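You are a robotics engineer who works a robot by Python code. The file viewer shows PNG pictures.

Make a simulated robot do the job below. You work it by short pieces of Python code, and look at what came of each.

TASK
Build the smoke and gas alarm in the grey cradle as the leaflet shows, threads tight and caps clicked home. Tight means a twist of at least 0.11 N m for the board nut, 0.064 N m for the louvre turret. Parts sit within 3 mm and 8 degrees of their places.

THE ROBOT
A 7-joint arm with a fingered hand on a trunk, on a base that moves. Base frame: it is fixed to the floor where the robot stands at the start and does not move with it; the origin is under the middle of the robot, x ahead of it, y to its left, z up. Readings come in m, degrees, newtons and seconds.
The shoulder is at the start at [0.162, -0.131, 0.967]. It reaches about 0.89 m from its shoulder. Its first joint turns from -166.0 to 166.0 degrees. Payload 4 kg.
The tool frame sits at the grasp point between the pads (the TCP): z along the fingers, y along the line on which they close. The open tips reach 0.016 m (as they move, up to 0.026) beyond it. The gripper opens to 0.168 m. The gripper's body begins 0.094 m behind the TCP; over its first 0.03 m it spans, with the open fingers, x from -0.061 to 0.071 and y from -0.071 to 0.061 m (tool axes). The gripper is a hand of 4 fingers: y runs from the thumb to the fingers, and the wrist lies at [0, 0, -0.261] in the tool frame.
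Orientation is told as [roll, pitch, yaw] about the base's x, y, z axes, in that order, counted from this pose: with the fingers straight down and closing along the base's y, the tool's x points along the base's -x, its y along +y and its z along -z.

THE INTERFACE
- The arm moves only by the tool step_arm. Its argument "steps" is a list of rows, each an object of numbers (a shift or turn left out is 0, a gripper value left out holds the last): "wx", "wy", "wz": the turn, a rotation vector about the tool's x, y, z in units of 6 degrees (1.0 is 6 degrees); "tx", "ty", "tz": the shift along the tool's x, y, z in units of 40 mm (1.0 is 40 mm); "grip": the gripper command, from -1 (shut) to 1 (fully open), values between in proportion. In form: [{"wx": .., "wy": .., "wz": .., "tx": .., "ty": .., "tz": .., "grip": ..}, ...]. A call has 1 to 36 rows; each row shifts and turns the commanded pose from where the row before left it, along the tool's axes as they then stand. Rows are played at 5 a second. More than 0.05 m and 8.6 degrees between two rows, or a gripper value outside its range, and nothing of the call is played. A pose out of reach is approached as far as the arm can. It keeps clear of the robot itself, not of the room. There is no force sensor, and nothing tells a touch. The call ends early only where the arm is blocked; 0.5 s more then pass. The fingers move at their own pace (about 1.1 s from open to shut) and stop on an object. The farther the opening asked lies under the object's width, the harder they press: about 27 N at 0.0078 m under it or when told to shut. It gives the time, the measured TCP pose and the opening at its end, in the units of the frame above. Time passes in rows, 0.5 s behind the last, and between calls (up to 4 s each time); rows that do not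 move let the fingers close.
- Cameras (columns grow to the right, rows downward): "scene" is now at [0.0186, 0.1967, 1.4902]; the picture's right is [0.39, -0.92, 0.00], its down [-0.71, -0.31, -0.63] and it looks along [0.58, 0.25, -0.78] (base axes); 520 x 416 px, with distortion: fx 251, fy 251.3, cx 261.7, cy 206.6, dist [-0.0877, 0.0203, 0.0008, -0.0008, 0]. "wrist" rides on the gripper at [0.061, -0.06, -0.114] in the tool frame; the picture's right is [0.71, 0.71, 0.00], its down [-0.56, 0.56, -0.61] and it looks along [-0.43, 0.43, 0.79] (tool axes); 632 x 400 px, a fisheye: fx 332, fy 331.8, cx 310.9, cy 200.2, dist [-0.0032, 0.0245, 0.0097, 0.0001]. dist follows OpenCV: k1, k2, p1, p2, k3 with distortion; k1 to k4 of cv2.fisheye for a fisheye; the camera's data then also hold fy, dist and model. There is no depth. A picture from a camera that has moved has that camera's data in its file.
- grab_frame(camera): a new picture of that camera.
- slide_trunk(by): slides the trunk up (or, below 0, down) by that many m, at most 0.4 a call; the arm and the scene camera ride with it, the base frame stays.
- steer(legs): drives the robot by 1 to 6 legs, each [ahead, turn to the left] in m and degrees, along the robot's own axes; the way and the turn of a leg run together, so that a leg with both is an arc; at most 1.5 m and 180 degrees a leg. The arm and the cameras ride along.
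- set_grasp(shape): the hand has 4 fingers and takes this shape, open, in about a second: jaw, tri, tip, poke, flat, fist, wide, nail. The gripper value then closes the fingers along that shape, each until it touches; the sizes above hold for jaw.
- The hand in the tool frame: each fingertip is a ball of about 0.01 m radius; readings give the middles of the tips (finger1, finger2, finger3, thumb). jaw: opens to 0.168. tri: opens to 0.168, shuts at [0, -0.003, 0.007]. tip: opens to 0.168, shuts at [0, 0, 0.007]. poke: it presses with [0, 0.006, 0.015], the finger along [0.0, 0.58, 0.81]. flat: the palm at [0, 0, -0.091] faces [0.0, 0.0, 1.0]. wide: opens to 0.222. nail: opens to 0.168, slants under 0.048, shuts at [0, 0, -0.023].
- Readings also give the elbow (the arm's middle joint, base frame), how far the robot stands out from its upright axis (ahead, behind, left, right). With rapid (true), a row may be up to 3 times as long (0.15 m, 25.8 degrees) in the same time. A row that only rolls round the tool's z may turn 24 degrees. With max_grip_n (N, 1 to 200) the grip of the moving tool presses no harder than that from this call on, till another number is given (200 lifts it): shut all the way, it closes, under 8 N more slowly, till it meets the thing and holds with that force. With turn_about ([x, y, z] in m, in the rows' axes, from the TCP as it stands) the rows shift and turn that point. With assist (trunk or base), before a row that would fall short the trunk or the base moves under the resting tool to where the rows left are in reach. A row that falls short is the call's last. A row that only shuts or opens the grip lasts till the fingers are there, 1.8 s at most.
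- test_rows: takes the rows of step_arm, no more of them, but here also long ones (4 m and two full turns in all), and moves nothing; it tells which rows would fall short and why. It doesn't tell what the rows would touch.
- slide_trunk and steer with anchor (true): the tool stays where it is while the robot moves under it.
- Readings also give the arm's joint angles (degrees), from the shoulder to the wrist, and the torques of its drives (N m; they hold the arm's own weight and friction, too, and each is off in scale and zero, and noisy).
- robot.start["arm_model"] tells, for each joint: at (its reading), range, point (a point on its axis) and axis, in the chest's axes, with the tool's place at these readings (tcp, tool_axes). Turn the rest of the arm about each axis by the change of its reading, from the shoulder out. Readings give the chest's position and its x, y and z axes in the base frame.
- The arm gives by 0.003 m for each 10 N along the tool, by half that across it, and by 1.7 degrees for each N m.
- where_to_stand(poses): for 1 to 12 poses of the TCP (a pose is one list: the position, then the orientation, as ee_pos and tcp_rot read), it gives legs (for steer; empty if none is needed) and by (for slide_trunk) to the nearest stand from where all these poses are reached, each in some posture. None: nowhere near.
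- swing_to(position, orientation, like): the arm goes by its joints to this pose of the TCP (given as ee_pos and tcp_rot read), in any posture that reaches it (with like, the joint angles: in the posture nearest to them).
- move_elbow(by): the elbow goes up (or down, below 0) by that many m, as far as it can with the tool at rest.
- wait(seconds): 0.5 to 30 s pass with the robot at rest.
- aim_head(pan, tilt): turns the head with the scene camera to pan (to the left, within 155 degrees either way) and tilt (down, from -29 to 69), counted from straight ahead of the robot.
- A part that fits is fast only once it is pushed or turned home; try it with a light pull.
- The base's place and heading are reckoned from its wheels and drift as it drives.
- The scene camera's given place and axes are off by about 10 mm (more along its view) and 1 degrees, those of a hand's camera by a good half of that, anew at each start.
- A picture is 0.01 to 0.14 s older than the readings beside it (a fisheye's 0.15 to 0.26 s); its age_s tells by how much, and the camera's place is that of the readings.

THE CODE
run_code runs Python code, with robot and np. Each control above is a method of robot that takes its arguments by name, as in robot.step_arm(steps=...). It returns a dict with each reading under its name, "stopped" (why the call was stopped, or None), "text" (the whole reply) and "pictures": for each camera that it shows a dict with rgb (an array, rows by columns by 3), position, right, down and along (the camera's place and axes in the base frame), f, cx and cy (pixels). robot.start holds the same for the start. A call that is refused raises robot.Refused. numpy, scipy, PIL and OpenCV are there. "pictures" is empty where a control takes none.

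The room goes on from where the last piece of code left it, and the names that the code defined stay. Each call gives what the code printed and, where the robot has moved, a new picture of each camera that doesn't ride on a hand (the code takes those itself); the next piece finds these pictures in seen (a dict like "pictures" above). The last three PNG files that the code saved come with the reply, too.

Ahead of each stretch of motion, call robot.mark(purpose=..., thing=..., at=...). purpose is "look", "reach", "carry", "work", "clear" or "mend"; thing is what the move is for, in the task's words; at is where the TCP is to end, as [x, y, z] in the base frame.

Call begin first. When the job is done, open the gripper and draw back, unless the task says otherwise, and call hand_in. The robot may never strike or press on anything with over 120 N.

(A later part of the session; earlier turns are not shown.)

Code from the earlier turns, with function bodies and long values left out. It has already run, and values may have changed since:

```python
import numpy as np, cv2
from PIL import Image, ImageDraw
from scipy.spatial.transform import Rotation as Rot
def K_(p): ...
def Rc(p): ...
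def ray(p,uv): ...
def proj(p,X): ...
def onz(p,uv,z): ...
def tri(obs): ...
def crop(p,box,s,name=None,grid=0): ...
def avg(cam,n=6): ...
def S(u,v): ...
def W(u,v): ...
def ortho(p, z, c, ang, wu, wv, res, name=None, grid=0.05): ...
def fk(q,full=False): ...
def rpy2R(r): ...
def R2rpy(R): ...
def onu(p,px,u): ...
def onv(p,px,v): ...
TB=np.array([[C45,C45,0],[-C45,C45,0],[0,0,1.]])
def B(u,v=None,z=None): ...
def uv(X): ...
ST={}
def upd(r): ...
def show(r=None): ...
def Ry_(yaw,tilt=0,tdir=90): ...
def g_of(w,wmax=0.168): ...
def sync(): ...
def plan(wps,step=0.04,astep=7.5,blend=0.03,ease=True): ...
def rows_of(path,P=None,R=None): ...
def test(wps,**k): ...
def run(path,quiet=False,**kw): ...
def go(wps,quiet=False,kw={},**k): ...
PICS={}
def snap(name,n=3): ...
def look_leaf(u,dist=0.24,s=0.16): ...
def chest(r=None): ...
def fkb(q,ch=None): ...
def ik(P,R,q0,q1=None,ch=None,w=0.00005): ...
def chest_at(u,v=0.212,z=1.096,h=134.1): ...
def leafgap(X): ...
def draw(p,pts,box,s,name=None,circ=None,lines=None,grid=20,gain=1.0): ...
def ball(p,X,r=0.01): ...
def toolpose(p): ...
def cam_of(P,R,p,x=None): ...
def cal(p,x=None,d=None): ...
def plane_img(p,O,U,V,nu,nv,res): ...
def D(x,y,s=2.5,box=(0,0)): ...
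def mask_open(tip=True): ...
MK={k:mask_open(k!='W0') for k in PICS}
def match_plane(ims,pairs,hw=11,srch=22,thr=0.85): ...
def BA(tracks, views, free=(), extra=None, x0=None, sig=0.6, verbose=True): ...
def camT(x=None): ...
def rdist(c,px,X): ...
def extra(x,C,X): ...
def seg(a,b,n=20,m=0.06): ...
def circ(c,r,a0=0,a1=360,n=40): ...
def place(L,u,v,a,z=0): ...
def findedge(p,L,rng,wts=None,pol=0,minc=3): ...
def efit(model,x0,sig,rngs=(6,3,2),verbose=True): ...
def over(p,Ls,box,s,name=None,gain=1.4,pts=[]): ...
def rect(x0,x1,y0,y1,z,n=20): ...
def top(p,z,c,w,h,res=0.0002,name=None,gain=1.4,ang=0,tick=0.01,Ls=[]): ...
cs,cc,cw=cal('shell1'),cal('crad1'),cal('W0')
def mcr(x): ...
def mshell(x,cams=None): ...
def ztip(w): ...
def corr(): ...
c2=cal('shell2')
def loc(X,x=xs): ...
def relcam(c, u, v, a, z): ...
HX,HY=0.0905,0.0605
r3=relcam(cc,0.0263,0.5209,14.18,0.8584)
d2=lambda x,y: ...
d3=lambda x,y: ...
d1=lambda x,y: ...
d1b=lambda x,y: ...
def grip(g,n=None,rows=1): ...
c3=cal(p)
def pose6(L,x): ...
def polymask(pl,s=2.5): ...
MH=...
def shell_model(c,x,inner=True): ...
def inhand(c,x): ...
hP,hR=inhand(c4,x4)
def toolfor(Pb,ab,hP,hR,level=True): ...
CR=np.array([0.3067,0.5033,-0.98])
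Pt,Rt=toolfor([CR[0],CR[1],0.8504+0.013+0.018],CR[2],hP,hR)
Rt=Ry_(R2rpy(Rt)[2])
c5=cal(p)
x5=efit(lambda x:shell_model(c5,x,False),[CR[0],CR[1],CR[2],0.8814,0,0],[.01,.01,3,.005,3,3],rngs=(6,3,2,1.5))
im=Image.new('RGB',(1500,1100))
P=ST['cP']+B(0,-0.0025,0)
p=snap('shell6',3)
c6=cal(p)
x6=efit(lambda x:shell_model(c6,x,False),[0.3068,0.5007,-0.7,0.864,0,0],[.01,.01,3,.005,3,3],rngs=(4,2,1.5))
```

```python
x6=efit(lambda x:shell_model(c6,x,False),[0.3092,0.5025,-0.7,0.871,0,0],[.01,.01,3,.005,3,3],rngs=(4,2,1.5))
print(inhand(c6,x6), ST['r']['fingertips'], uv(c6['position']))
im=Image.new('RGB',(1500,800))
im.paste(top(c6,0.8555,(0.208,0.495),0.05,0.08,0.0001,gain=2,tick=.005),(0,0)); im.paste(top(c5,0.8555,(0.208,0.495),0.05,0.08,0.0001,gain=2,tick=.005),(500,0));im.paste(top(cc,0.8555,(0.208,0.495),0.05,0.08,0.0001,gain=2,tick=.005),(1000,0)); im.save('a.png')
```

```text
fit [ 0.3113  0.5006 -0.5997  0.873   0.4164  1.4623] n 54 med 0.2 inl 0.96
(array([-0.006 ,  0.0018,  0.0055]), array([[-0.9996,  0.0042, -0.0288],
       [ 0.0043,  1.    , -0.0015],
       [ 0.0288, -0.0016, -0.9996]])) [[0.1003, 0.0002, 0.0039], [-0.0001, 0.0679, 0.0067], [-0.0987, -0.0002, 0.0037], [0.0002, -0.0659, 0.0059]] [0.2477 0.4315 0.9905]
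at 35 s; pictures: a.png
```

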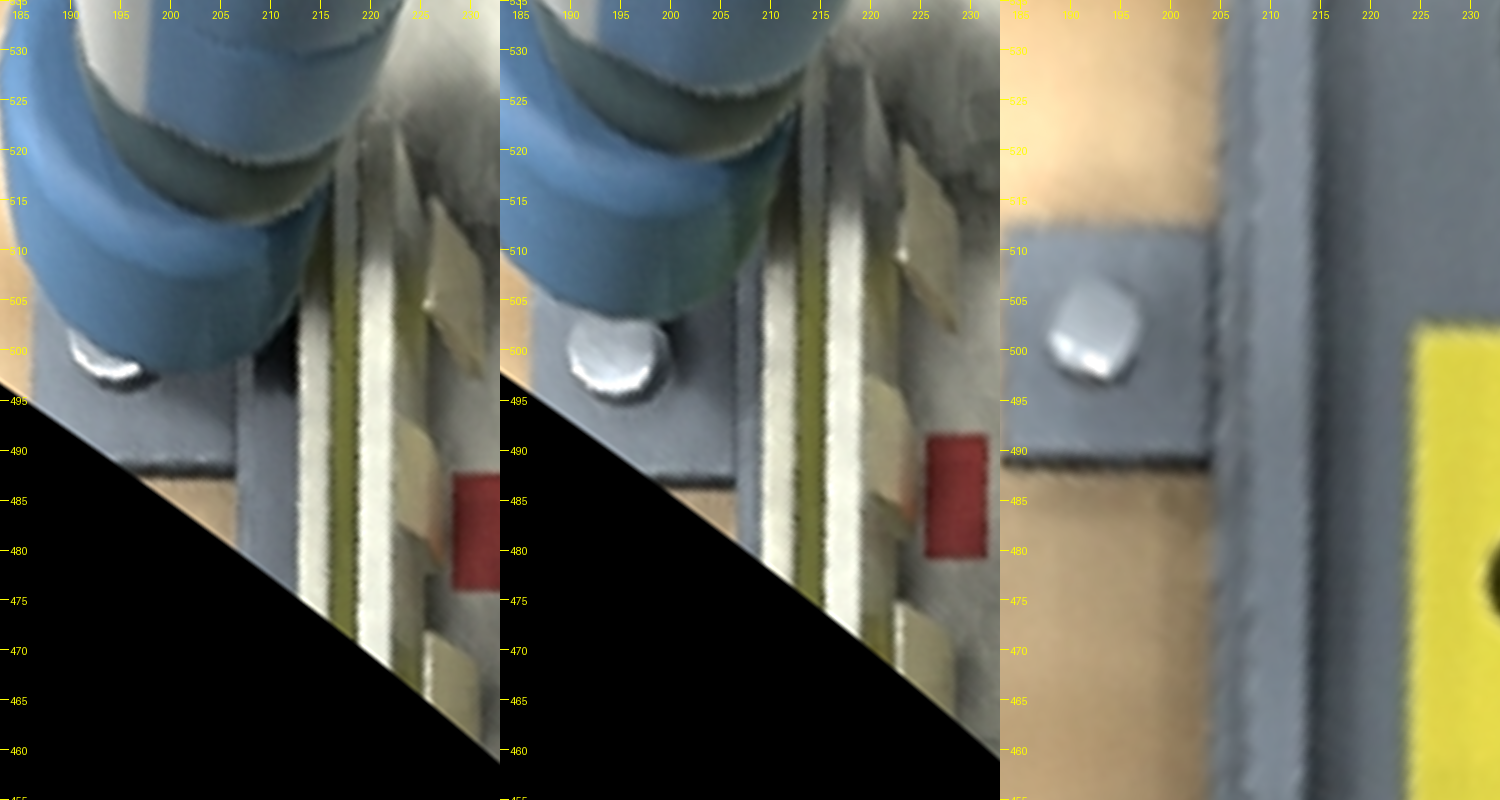

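```python
go([dict(P=ST['cP']+[0,0,0.0055],step=0.006)])
p=snap('shell7',3); p['mask']=MH; c7=cal(p)
x7=efit(lambda x:shell_model(c7,x,False),[0.307,0.502,-0.7,0.871,0,0],[.01,.01,3,.005,.3,.3],rngs=(4,2,1.5))
print(inhand(c7,x7),uv(c7['position']))
im=Image.new('RGB',(1300,800))
im.paste(top(c7,0.8555,(0.208,0.495),0.05,0.08,0.0001,gain=2,tick=.005),(0,0)); im.paste(top(c7,0.8555,(0.275,0.44),0.05,0.055,0.00007,gain=2.5,tick=.005),(520,0)); im.save('a.png')
```

```text
t 35.5 uvz [0.3036 0.4984 0.8781] rot [0.3, 0.0, -46.0] w 0.112 tip stop None
  q [33.2, 100.9, 11.1, 132.4, -0.2, 36.3, -44.0] tq [-0.11, 0.45, -8.11, -2.24, 0.15, 0.59, -0.02] chestz 1.0975 base [0.299  0.2005] 134.1
  err uvz mm [-0.6  0.8  1. ] deg [ 0.3  -0.01 -0.08]
fit [ 0.3114  0.5023 -0.5325  0.8702  0.2103  0.1056] n 50 med 0.1 inl 0.98
(array([-0.0072,  0.0041,  0.0087]), array([[-1.    ,  0.0068, -0.0026],
       [ 0.0068,  1.    ,  0.002 ],
       [ 0.0026,  0.0019, -1.    ]])) [0.2468 0.4309 0.991 ]
at 36 s; pictures: scene, a.png
```

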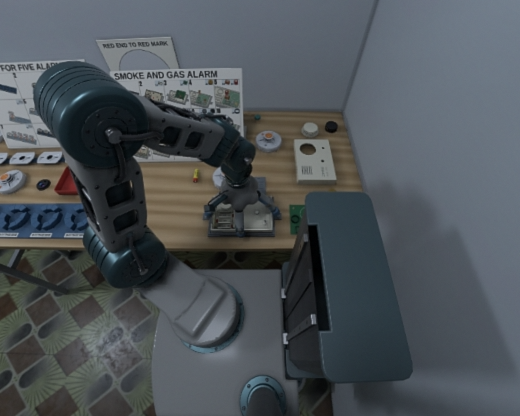

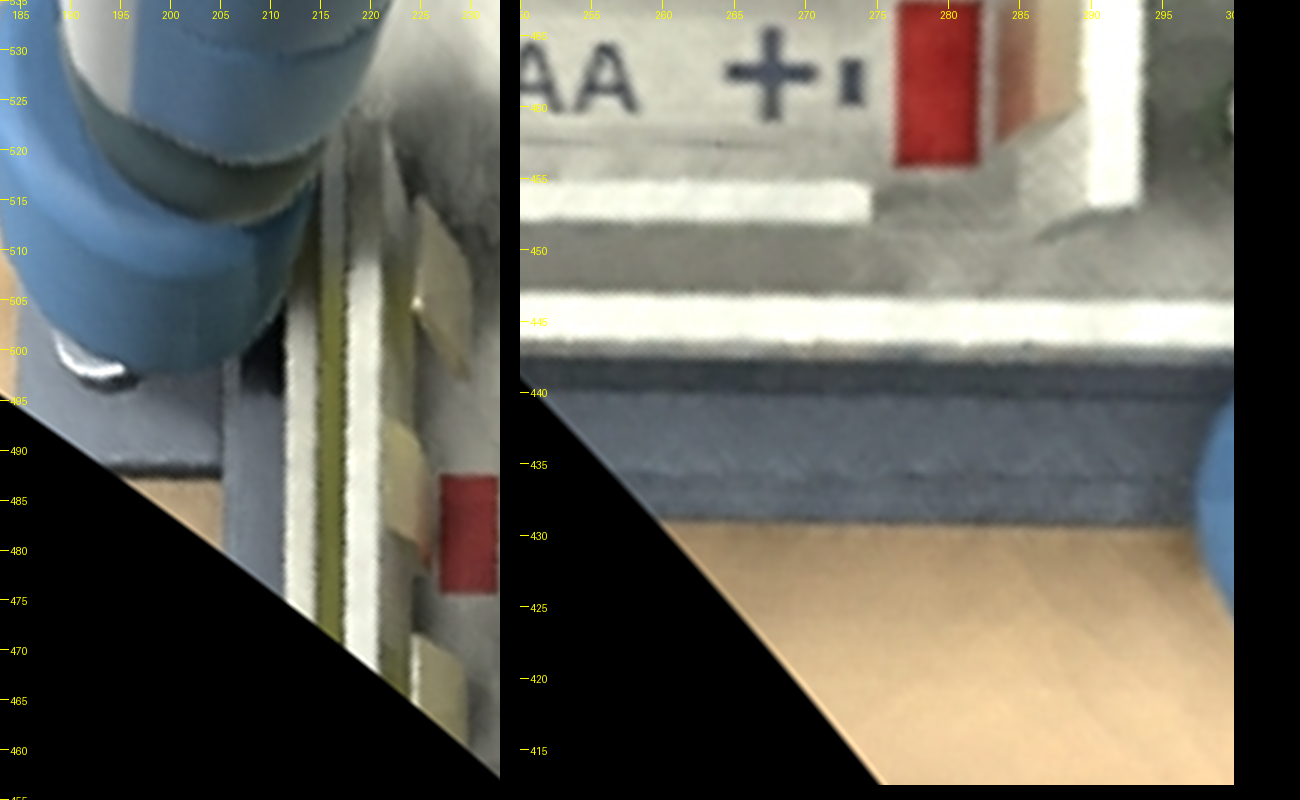

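```python
P=ST['cP']+B(-0.0008,-0.0006,0)
go([dict(P=P+[0,0,0.003],step=0.004)],quiet=True)
p=snap('shell8',3); c8=cal(p)
im=Image.new('RGB',(1300,800))
im.paste(top(c8,0.8555,(0.208,0.495),0.05,0.08,0.0001,gain=2,tick=.005),(0,0)); im.paste(top(c8,0.8555,(0.275,0.44),0.05,0.055,0.00007,gain=2.5,tick=.005),(520,0)); im.save('a.png'); print(uv(c8['position']),uv(ST['P']))
```

```text
err uvz mm [-0.1  0.8  0.4] deg [0.   0.   0.02]
[0.2457 0.4301 0.9924] [0.3032 0.4978 0.8805]
at 36 s; pictures: scene, a.png
```

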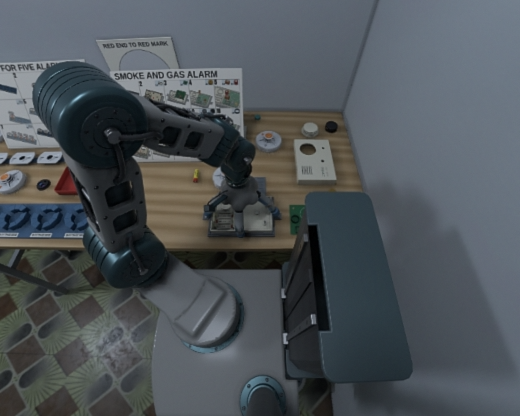

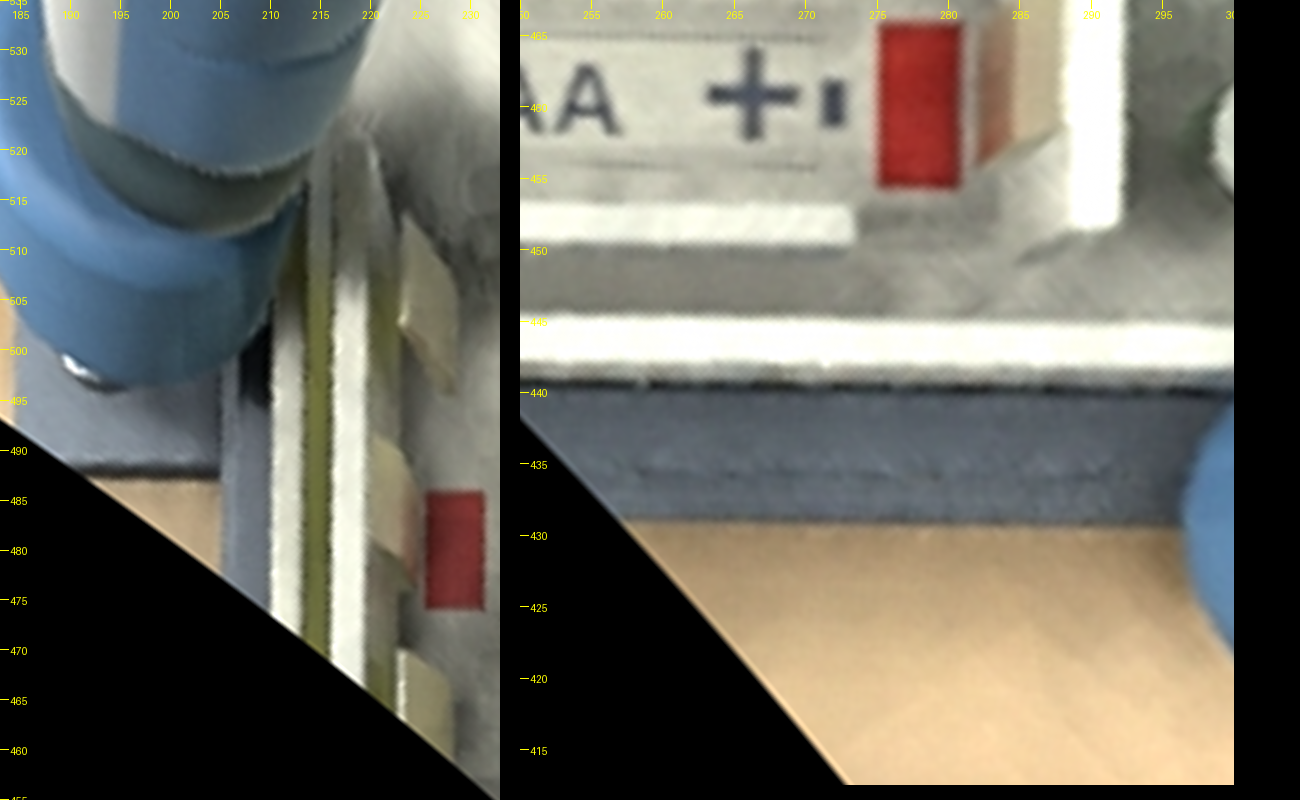

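```python
go([dict(P=ST['cP']+B(-0.0002,0.0002,-0.0058),step=0.004)])
p=snap('shell9',3); c9=cal(p)
im=Image.new('RGB',(1300,800))
im.paste(top(c9,0.8555,(0.208,0.495),0.05,0.08,0.0001,gain=2,tick=.005),(0,0)); im.paste(top(c9,0.8555,(0.275,0.44),0.05,0.055,0.00007,gain=2.5,tick=.005),(520,0)); im.save('a.png'); print(uv(c9['position']),uv(ST['P']))
```

```text
t 37.0 uvz [0.304  0.4983 0.877 ] rot [0.3, -0.1, -45.9] w 0.112 tip stop None
  q [33.1, 100.9, 11.3, 132.6, -0.1, 36.0, -44.0] tq [0.41, 0.18, -7.66, -2.96, 0.07, -0.24, 0.01] chestz 1.0979 base [0.299  0.2005] 134.1
  err uvz mm [0.9 1.1 2.7] deg [ 0.3  -0.1   0.02]
[0.2455 0.4307 0.9897] [0.304  0.4983 0.877 ]
at 37 s; pictures: scene, a.png
```

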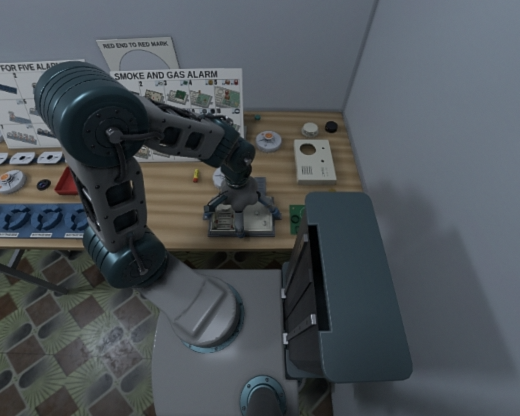

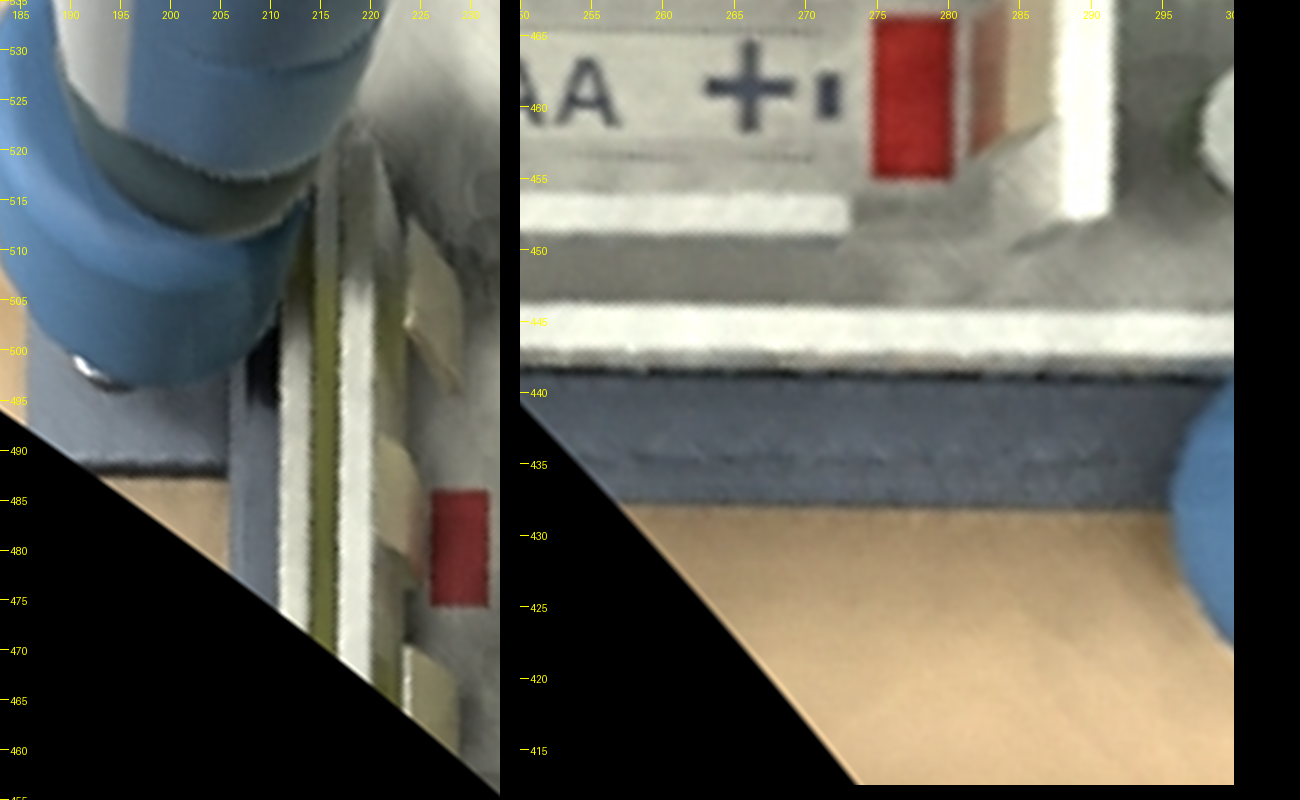

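```python
robot.mark(purpose='clear',thing='base shell',at=list(B(0.303,0.497,0.92)))
P=ST['cP'].copy()
run([(P+[0,0,0.002],ST['cR'],g_of(0.125)),(P+[0,0,0.003],ST['cR'],g_of(0.135)),(P+[0,0,0.004],ST['cR'],g_of(0.14)),(P+[0,0,0.006],ST['cR'],g_of(0.14))],quiet=True)
go(dict(P=P+[0,0,0.055],g=g_of(0.14),step=0.025))
p=snap('shell10',3); c10=cal(p)
crop(c10['rgb']*1.4,(0,0,632,400),2.5,'a.png')
top(c10,0.8634,(0.306,0.502),0.24,0.17,0.00016,'b.png')
```

```text
err uvz mm [0.1 0.4 0.4] deg [0.   0.   0.02]
t 39.4 uvz [0.3017 0.4991 0.9305] rot [0.0, 0.0, -45.9] w 0.1406 tip stop None
  q [32.9, 100.6, 3.0, 129.5, 0.0, 47.5, -43.5] tq [0.43, -0.62, -8.52, -5.0, 0.04, 0.11, 0.01] chestz 1.0977 base [0.299  0.2005] 134.1
  err uvz mm [-1.5  1.9  1.2] deg [0.   0.   0.02]
at 39 s; pictures: scene, a.png, b.png
```

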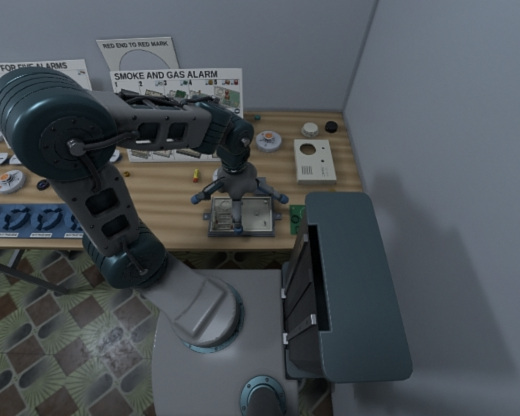

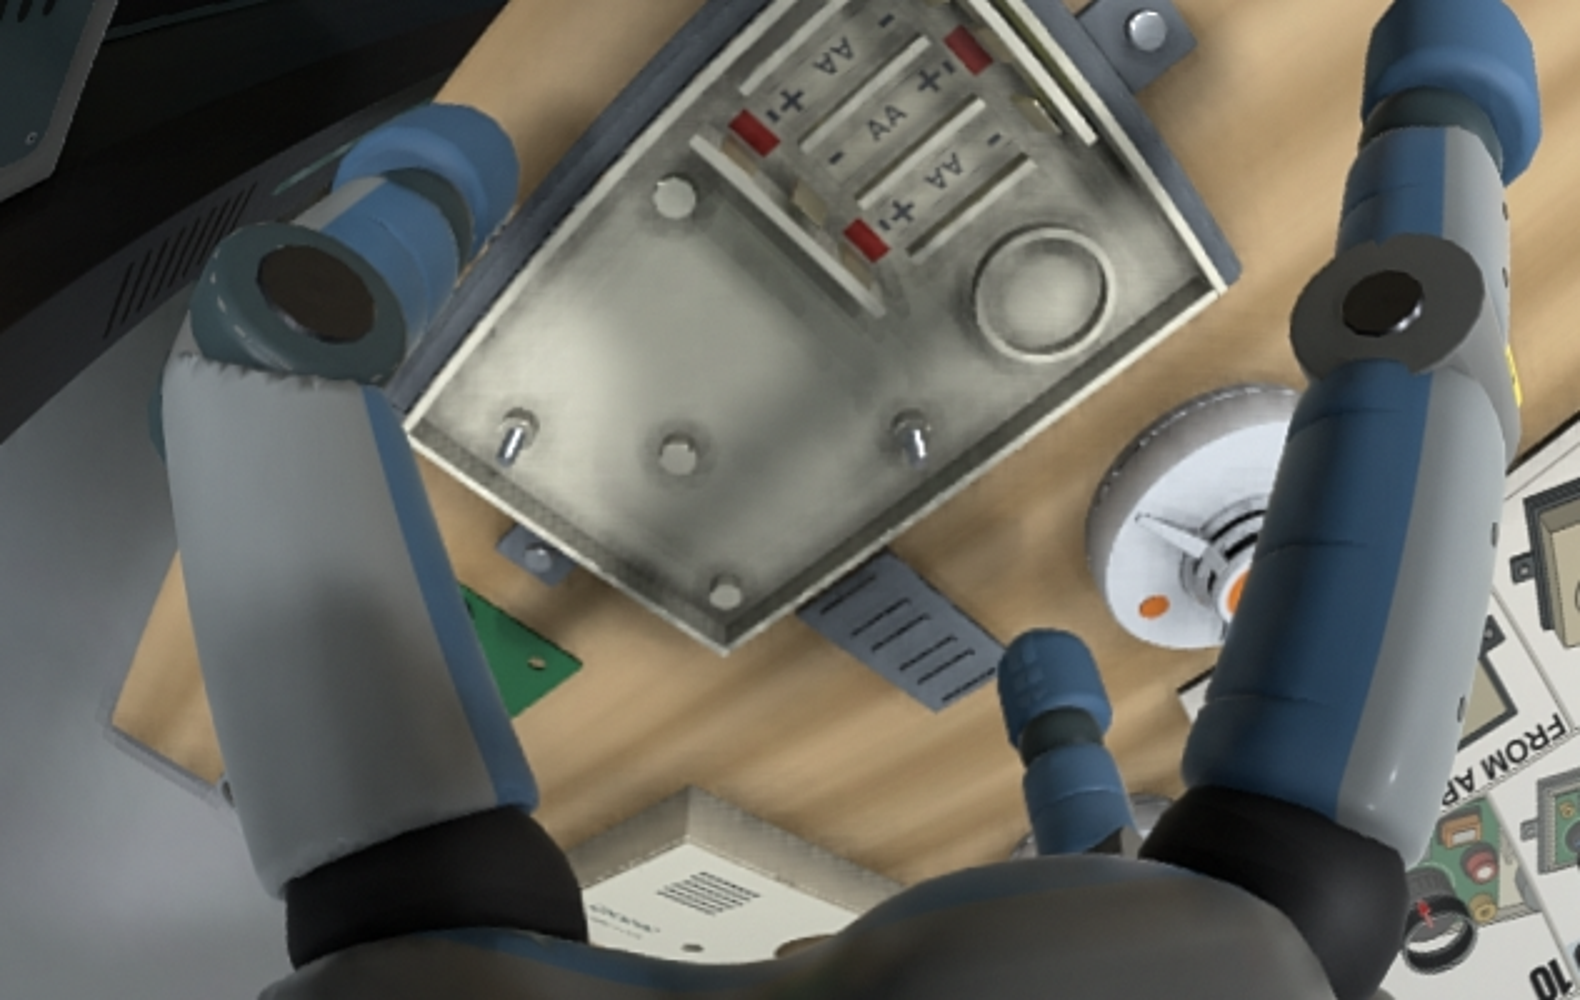

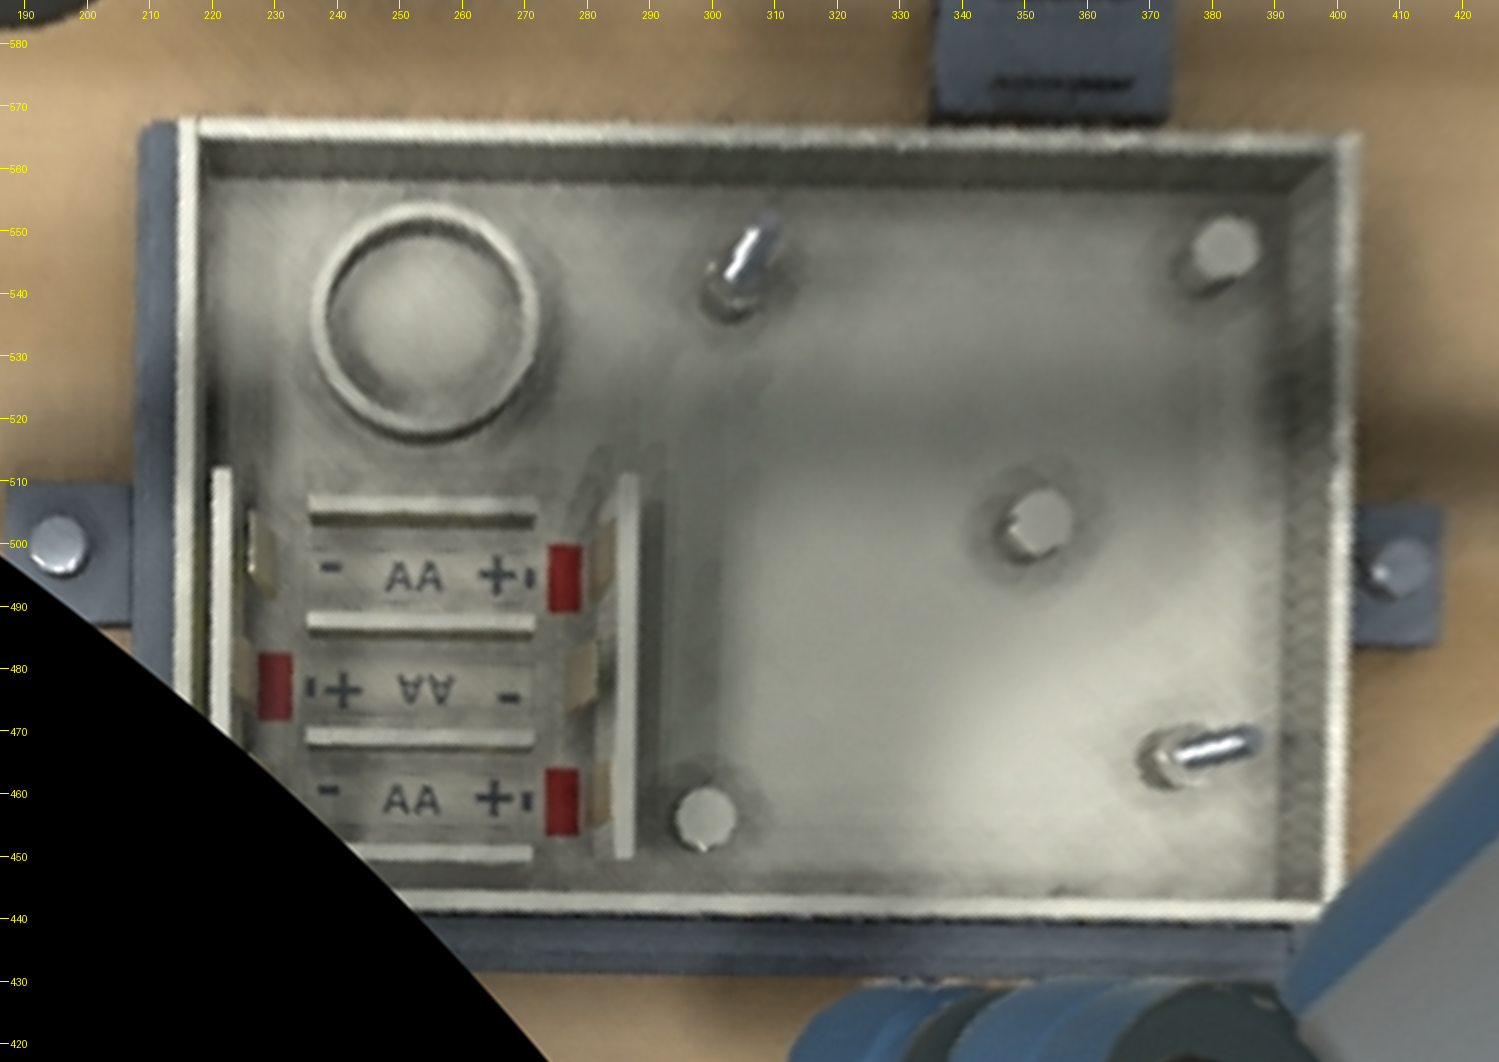

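```python
PICS['shell10']['mask']=MK['shell1']; c10=cal('shell10')
def shell_model(c,x,inner=False):
    return [(c,pose6(L,x),dict(wts=[.33]*3,pol=1)) for L in rect(-HX,HX,-HY,HY,0,40)]
for pol in (1,-1):
    x10=efit(lambda x:[(c,L,dict(wts=[.33]*3,pol=pol)) for c,L,o in shell_model(c10,x)],[0.306,0.501,-0.9,0.871,0,0],[.01,.01,3,.005,2,2],rngs=(3,2,1.5))
# outer wall of the shell as seen from the side
im=Image.new('RGB',(1500,900))
im.paste(crop(cc['rgb']*1.5,(425,0,505,75),10,grid=10),(0,0)); im.paste(crop(cw['rgb']*1.3,(430,195,500,275),10,grid=10),(800,0)); im.save('a.png')
# bench height by sweeping a plane through the wood grain / things' feet
def sweep(ca,cb,c,w,h,zs,res=0.0005):
    out=[]
    for z in zs:
        O=B(c[0]-w/2,c[1]-h/2,z);a,_=plane_img(ca,O,B(1,0,0),B(0,1,0),int(w/res),int(h/res),res);b,_=plane_img(cb,O,B(1,0,0),B(0,1,0),int(w/res),int(h/res),res)
        f=lambda a:(lambda g:g-cv2.GaussianBlur(g,(0,0),14))(cv2.GaussianBlur(np.log(a.mean(2)+5),(0,0),2))
        a,b=f(a),f(b);out.append((a*b).sum()/np.sqrt((a*a).sum()*(b*b).sum()))
    return round(zs[int(np.argmax(out))],4),round(max(out),2)
zs=np.arange(0.825,0.865,0.0005)
print(sweep(cs,c3,(0.07,0.68),0.07,0.1,zs),sweep(cc,c3,(0.1,0.68),0.04,0.1,zs),sweep(cc,c10,(0.43,0.64),0.06,0.1,zs),sweep(cw,c10,(0.43,0.64),0.06,0.1,zs),sweep(cc,cs,(0.165,0.57),0.04,0.12,zs))
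```

```text
fit [ 0.3058  0.5009 -0.7259  0.8702  0.3948  0.0157] n 126 med 0.09 inl 1.0
fit [ 0.3086  0.4992 -0.7142  0.8706 -1.5893  0.213 ] n 82 med 0.15 inl 1.0
(np.float64(0.841), np.float32(0.48)) (np.float64(0.8535), np.float32(0.04)) (np.float64(0.853), np.float32(0.88)) (np.float64(0.8375), np.float32(0.89)) (np.float64(0.825), np.float32(0.57))
at 39 s; pictures: a.png
```

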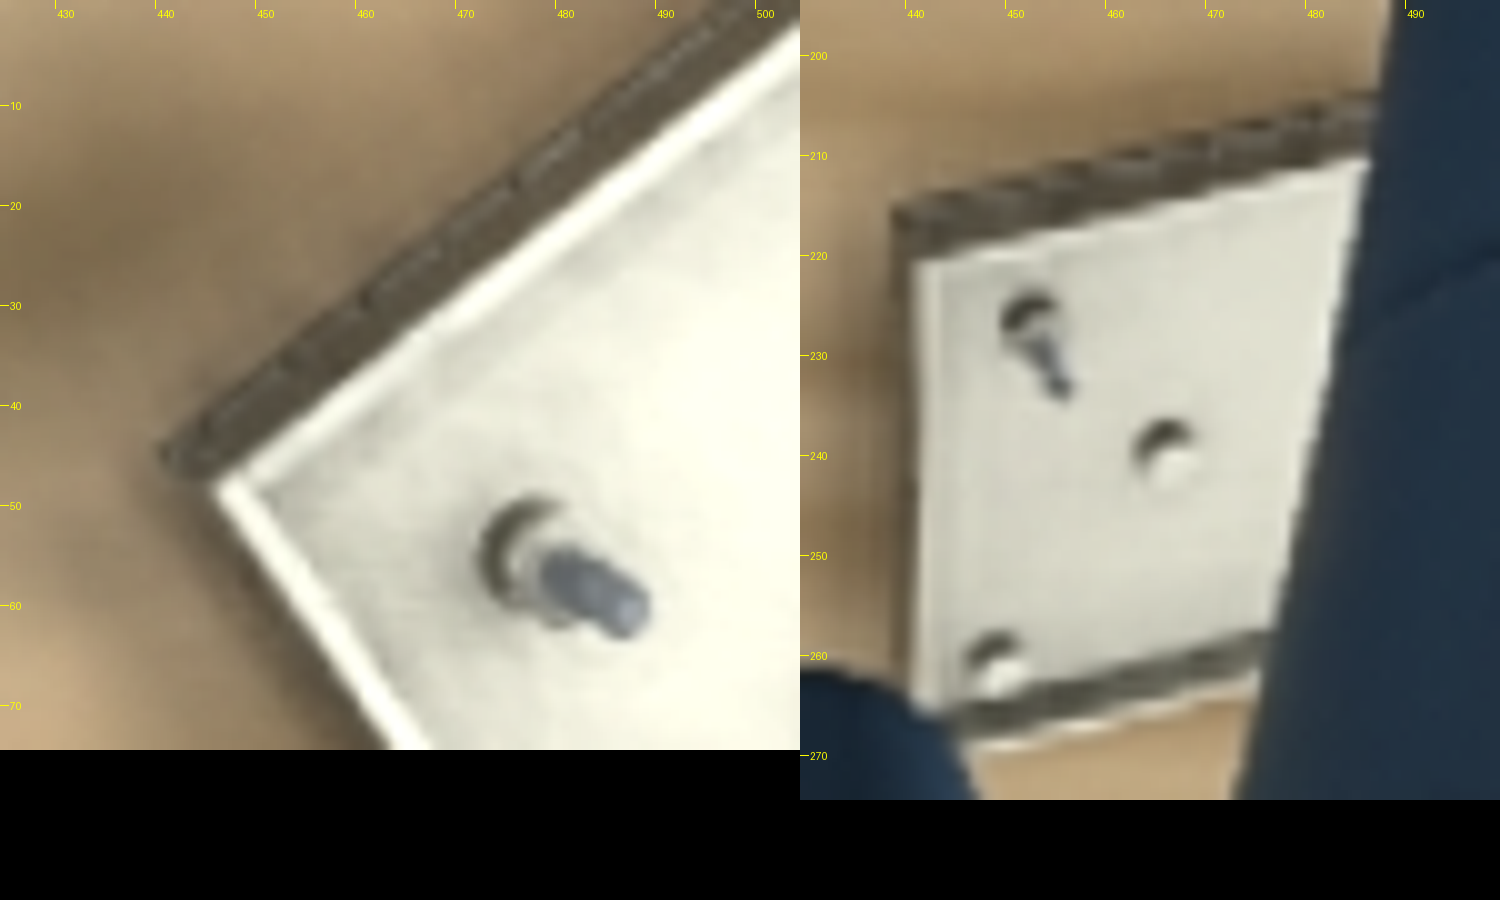

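```python
cwr=relcam(cw,0.0263,0.5209,14.18,0.8584)
for c,nm in ((r3,'crad1'),(cwr,'W0')):
    im,q=plane_img(c,B(0.03,-0.085,0),B(1,0,0),B(0,1,0),200,170,0.0002)
    pr=im.mean((1,2)) if nm=='crad1' else im[:,60:].mean((1,2)); print(nm,uv(c['position'])); 
    import matplotlib; matplotlib.use('Agg'); import matplotlib.pyplot as plt
    plt.plot(-85+0.2*np.arange(170),pr,label=nm)
plt.grid();plt.legend();plt.xticks(range(-85,-50,2));plt.savefig('a.png');plt.close()
```

```text
crad1 [ 0.1325 -0.168   0.2387]
Traceback (most recent call last):
  File "code40", line 6, in <module>
    import matplotlib; matplotlib.use('Agg'); import matplotlib.pyplot as plt
    ^^^^^^^^^^^^^^^^^
ModuleNotFoundError: No module named 'matplotlib'
at 39 s; pictures: none, as the robot has not moved
```

```python
for c,nm in ((r3,'crad1'),(cwr,'W0')):
    im,q=plane_img(c,B(0.05,-0.080,0),B(1,0,0),B(0,1,0),60,50,0.0005)
    pr=im.mean((1,2)); print(nm,uv(c['position'])); print([(round(-80+.5*i,1),int(v)) for i,v in enumerate(pr)])
r10=relcam(c10,0.3058,0.5009,-0.726,0.8702); print(uv(r10['position']))
```

```text
crad1 [ 0.1325 -0.168   0.2387]
[(-80.0, 77), (-79.5, 79), (-79.0, 81), (-78.5, 83), (-78.0, 85), (-77.5, 85), (-77.0, 85), (-76.5, 84), (-76.0, 83), (-75.5, 82), (-75.0, 82), (-74.5, 81), (-74.0, 81), (-73.5, 81), (-73.0, 81), (-72.5, 81), (-72.0, 80), (-71.5, 80), (-71.0, 80), (-70.5, 79), (-70.0, 77), (-69.5, 76), (-69.0, 74), (-68.5, 74), (-68.0, 74), (-67.5, 72), (-67.0, 65), (-66.5, 57), (-66.0, 58), (-65.5, 61), (-65.0, 59), (-64.5, 55), (-64.0, 53), (-63.5, 54), (-63.0, 53), (-62.5, 54), (-62.0, 65), (-61.5, 97), (-61.0, 136), (-60.5, 161), (-60.0, 167), (-59.5, 164), (-59.0, 157), (-58.5, 147), (-58.0, 140), (-57.5, 139), (-57.0, 140), (-56.5, 142), (-56.0, 142), (-55.5,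 143)]
W0 [ 0.1991 -0.41    0.3409]
[(-80.0, 86), (-79.5, 86), (-79.0, 86), (-78.5, 87), (-78.0, 87), (-77.5, 87), (-77.0, 87), (-76.5, 85), (-76.0, 83), (-75.5, 80), (-75.0, 76), (-74.5, 71), (-74.0, 67), (-73.5, 64), (-73.0, 63), (-72.5, 62), (-72.0, 63), (-71.5, 65), (-71.0, 66), (-70.5, 66), (-70.0, 65), (-69.5, 63), (-69.0, 61), (-68.5, 60), (-68.0, 58), (-67.5, 57), (-67.0, 56), (-66.5, 56), (-66.0, 55), (-65.5, 55), (-65.0, 55), (-64.5, 56), (-64.0, 58), (-63.5, 62), (-63.0, 70), (-62.5, 80), (-62.0, 93), (-61.5, 107), (-61.0, 122), (-60.5, 135), (-60.0, 146), (-59.5, 155), (-59.0, 160), (-58.5, 162), (-58.0, 161), (-57.5, 159), (-57.0, 156), (-56.5, 153), (-56.0, 151), (-55.5, 149)]
[-0.0599 -0.07    0.1732]
at 39 s; pictures: none, as the robot has not moved
```

```python
im=Image.new('RGB',(1560,1150))
im.paste(crop(c10['rgb']*2.2,(390,0,510,125),6,grid=10),(0,0)); im.paste(crop(c10['rgb']*2.2,(150,110,240,240),6,grid=10),(730,0)); im.paste(crop(cw['rgb']*2,(230,180,410,245),6,grid=10),(0,760)); im.save('a.png')
crop(c10['rgb']*2.2,(190,0,320,110),9,'b.png',grid=10)
```

```text
at 39 s; pictures: a.png, b.png
```

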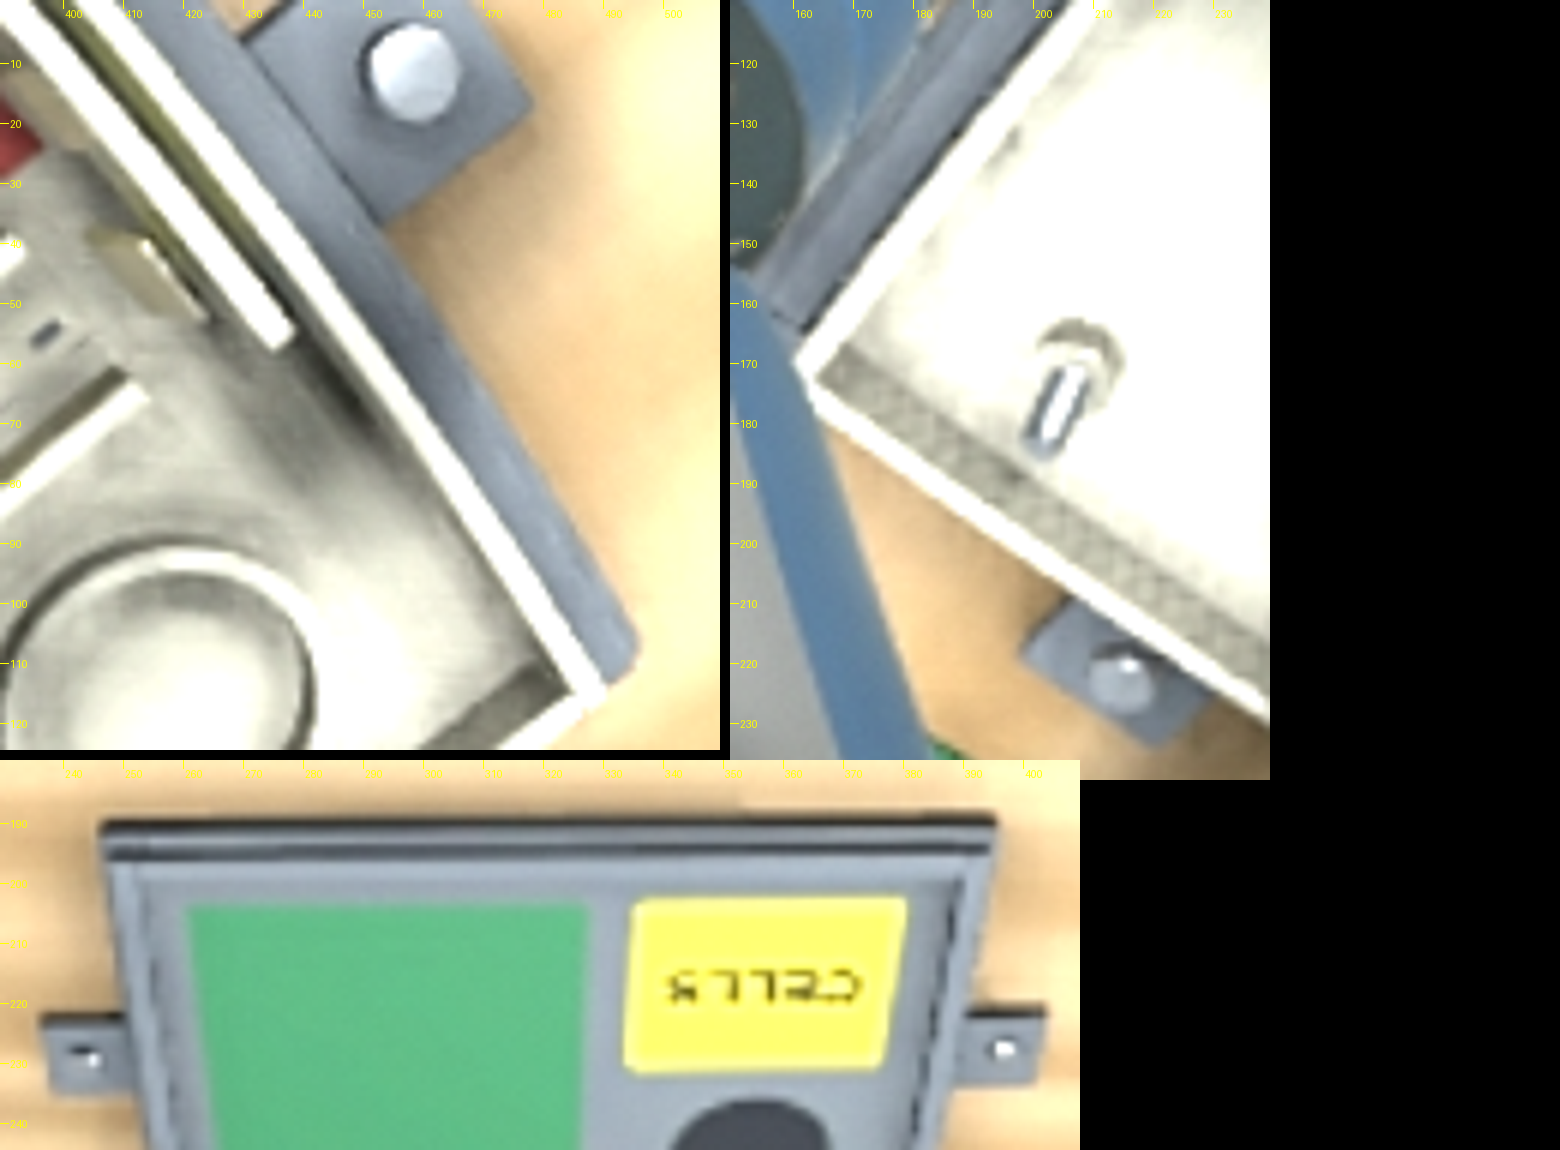

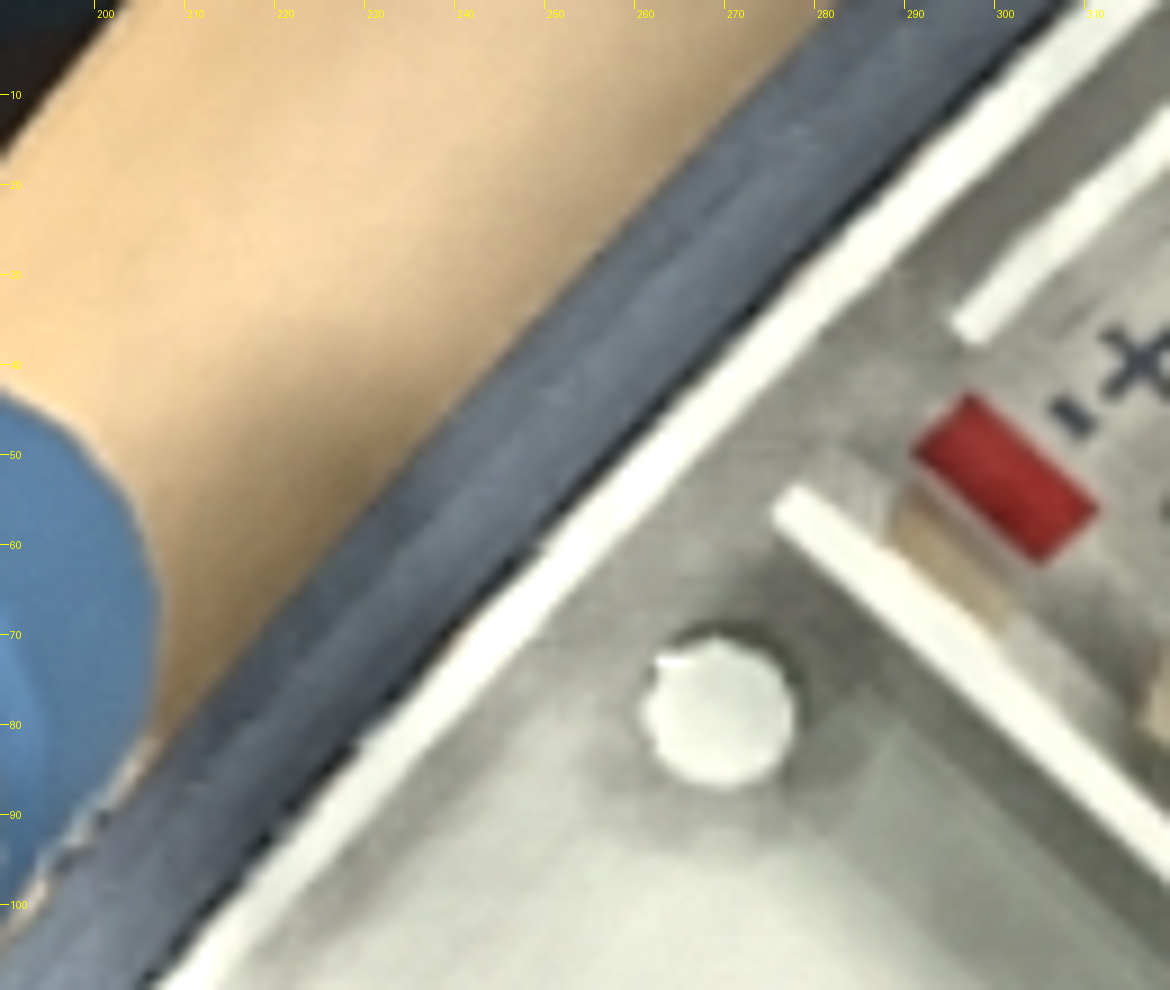

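```python
for z in (0.8545,0.8555,0.857):
    print(z,[np.round(relu,4) for relu in uv(onz(r10,[D(768-730,310,6,(150,110)),D(803-730,329,6,(150,110))],z-0.8702))])
# screws: triangulate in shell frame
sl=[(c10,D(415,74,6,(390,0))),(cc,D(1112,414,5,(160,20)))]
print('left screw',[uv(x) if i==0 else x for i,x in enumerate(tri(sl))])
for z in (0.849,0.851,0.853):
    a=uv(onz(r10,D(415,74,6,(390,0)),z-0.8702)); b=uv(onz(r10,D(1122-730,688,6,(150,110)),z-0.8702)); print(z,a,b,(a+b)/2,np.degrees(np.arctan2(*(b-a)[1::-1])))
for z in (0.847,0.849,0.851):
    a=uv(onz(r10,D(534,103,6,(390,0)),z-0.8702)); b=uv(onz(r10,[D(1021-730,654,6,(150,110)),D(1156-730,745,6,(150,110))],z-0.8702)); print('tabs',z,a,b.ravel())
for c,nm in ((cw,'W0'),(cc,'crad1')):
    im,q=plane_img(c,B(0.24,0.42,0.8555),B(1,0,0),B(0,1,0),60,64,0.0005)
    pr=im[...,2].mean(1); print(nm,uv(c['position'])); print([(round(420+.5*i,1),int(v)) for i,v in enumerate(pr)])
```

```text
0.8545 [array([ 0.0952, -0.0658, -0.0157]), array([ 0.0944, -0.061 , -0.0157])]
0.8555 [array([ 0.0943, -0.0659, -0.0147]), array([ 0.0936, -0.0611, -0.0147])]
0.857 [array([ 0.0931, -0.0659, -0.0132]), array([ 0.0923, -0.0612, -0.0132])]
left screw [array([0.1925, 0.5037, 0.8528]), [0.0001, 0.0001]]
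0.849 [-0.1144  0.0029 -0.0212] [ 0.1184  0.0024 -0.0212] [ 0.002   0.0027 -0.0212] -0.10068221188745952
0.851 [-0.1138  0.0021 -0.0192] [ 0.1165  0.0017 -0.0192] [ 0.0013  0.0019 -0.0192] -0.10068221188746129
0.853 [-0.1133  0.0014 -0.0172] [ 0.1147  0.001  -0.0172] [ 0.0007  0.0012 -0.0172] -0.10068221188745537
tabs 0.847 [-0.1241  0.0141 -0.0232] [ 0.1253 -0.0106 -0.0232  0.1258  0.0129 -0.0232]
tabs 0.849 [-0.1234  0.0132 -0.0212] [ 0.1234 -0.0112 -0.0212  0.1239  0.012  -0.0212]
tabs 0.851 [-0.1228  0.0124 -0.0192] [ 0.1215 -0.0118 -0.0192  0.122   0.0112 -0.0192]
W0 [0.3198 0.1722 1.1993]
[(420.0, 81), (420.5, 81), (421.0, 81), (421.5, 83), (422.0, 84), (422.5, 81), (423.0, 76), (423.5, 70), (424.0, 61), (424.5, 54), (425.0, 48), (425.5, 41), (426.0, 33), (426.5, 25), (427.0, 24), (427.5, 30), (428.0, 42), (428.5, 56), (429.0, 69), (429.5, 76), (430.0, 78), (430.5, 80), (431.0, 81), (431.5, 79), (432.0, 74), (432.5, 63), (433.0, 51), (433.5, 42), (434.0, 38), (434.5, 41), (435.0, 49), (435.5, 59), (436.0, 70), (436.5, 81), (437.0, 91), (437.5, 97), (438.0, 99), (438.5, 100), (439.0, 102), (439.5, 102), (440.0, 102), (440.5, 101), (441.0, 100), (441.5, 99), (442.0, 98), (442.5, 96), (443.0, 95), (443.5, 93), (444.0, 91), (444.5, 89), (445.0, 87), (445.5, 84), (446.0, 81), (446.5, 79), (447.0, 78), (447.5, 77), (448.0, 78), (448.5, 79), (449.0, 79), (449.5, 78), (450.0, 77), (450.5, 76), (451.0, 74), (451.5, 73)]
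crad1 [0.1959 0.3904 1.0971]
[(420.0, 67), (420.5, 66), (421.0, 66), (421.5, 65), (422.0, 64), (422.5, 63), (423.0, 62), (423.5, 61), (424.0, 60), (424.5, 59), (425.0, 58), (425.5, 57), (426.0, 56), (426.5, 55), (427.0, 54), (427.5, 52), (428.0, 50), (428.5, 48), (429.0, 47), (429.5, 47), (430.0, 48), (430.5, 46), (431.0, 38), (431.5, 31), (432.0, 34), (432.5, 41), (433.0, 46), (433.5, 48), (434.0, 47), (434.5, 45), (435.0, 41), (435.5, 38), (436.0, 44), (436.5, 57), (437.0, 67), (437.5, 70), (438.0, 70), (438.5, 70), (439.0, 69), (439.5, 69), (440.0, 70), (440.5, 70), (441.0, 69), (441.5, 64), (442.0, 57), (442.5, 51), (443.0, 50), (443.5, 51), (444.0, 52), (444.5, 54), (445.0, 55), (445.5, 56), (446.0, 57), (446.5, 58), (447.0, 60), (447.5, 61), (448.0, 63), (448.5, 63), (449.0, 63), (449.5, 60), (450.0, 54), (450.5, 50), (451.0, 50), (451.5, 53)]
at 39 s; pictures: none, as the robot has not moved
```

```python
robot.mark(purpose='work',thing='base shell',at=list(B(0.320,0.497,0.872)))
r=upd(robot.set_grasp(shape='jaw')); ST['g']=1.0; print(r['fingertips'],r['grip_width'])
c0=B(0.3058+0.012,0.5009-0.005,0)+corr()*[1,1,0]
go(dict(P=c0+[0,0,0.905],g=g_of(0.012),step=0.01),kw=dict(max_grip_n=27))
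print(ST['r']['fingertips'])
p=snap('press1',2); crop(p['rgb']*1.4,(0,0,632,400),2.5,'a.png')
```

```text
[[0.0954, -0.0007, 0.0061], [0.0, 0.0932, 0.0069], [-0.0937, -0.0002, 0.0062], [0.0002, -0.0944, 0.0058]] 0.1675
t 42.3 uvz [0.3192 0.4954 0.9041] rot [0.0, 0.0, -45.9] w 0.0504 jaw stop None
  q [34.9, 101.9, 7.4, 130.2, 0.0, 42.4, -46.7] tq [0.21, -0.32, -9.47, -4.47, 0.06, 0.02, -0.02] chestz 1.0977 base [0.299  0.2005] 134.1
  err uvz mm [-0.   1.6 -0.9] deg [0.   0.   0.02]
[[0.0384, -0.0005, 0.0068], [0.0003, 0.0363, 0.008], [-0.0391, -0.0001, 0.0076], [0.0003, -0.0343, 0.007]]
at 43 s; pictures: scene, a.png
```

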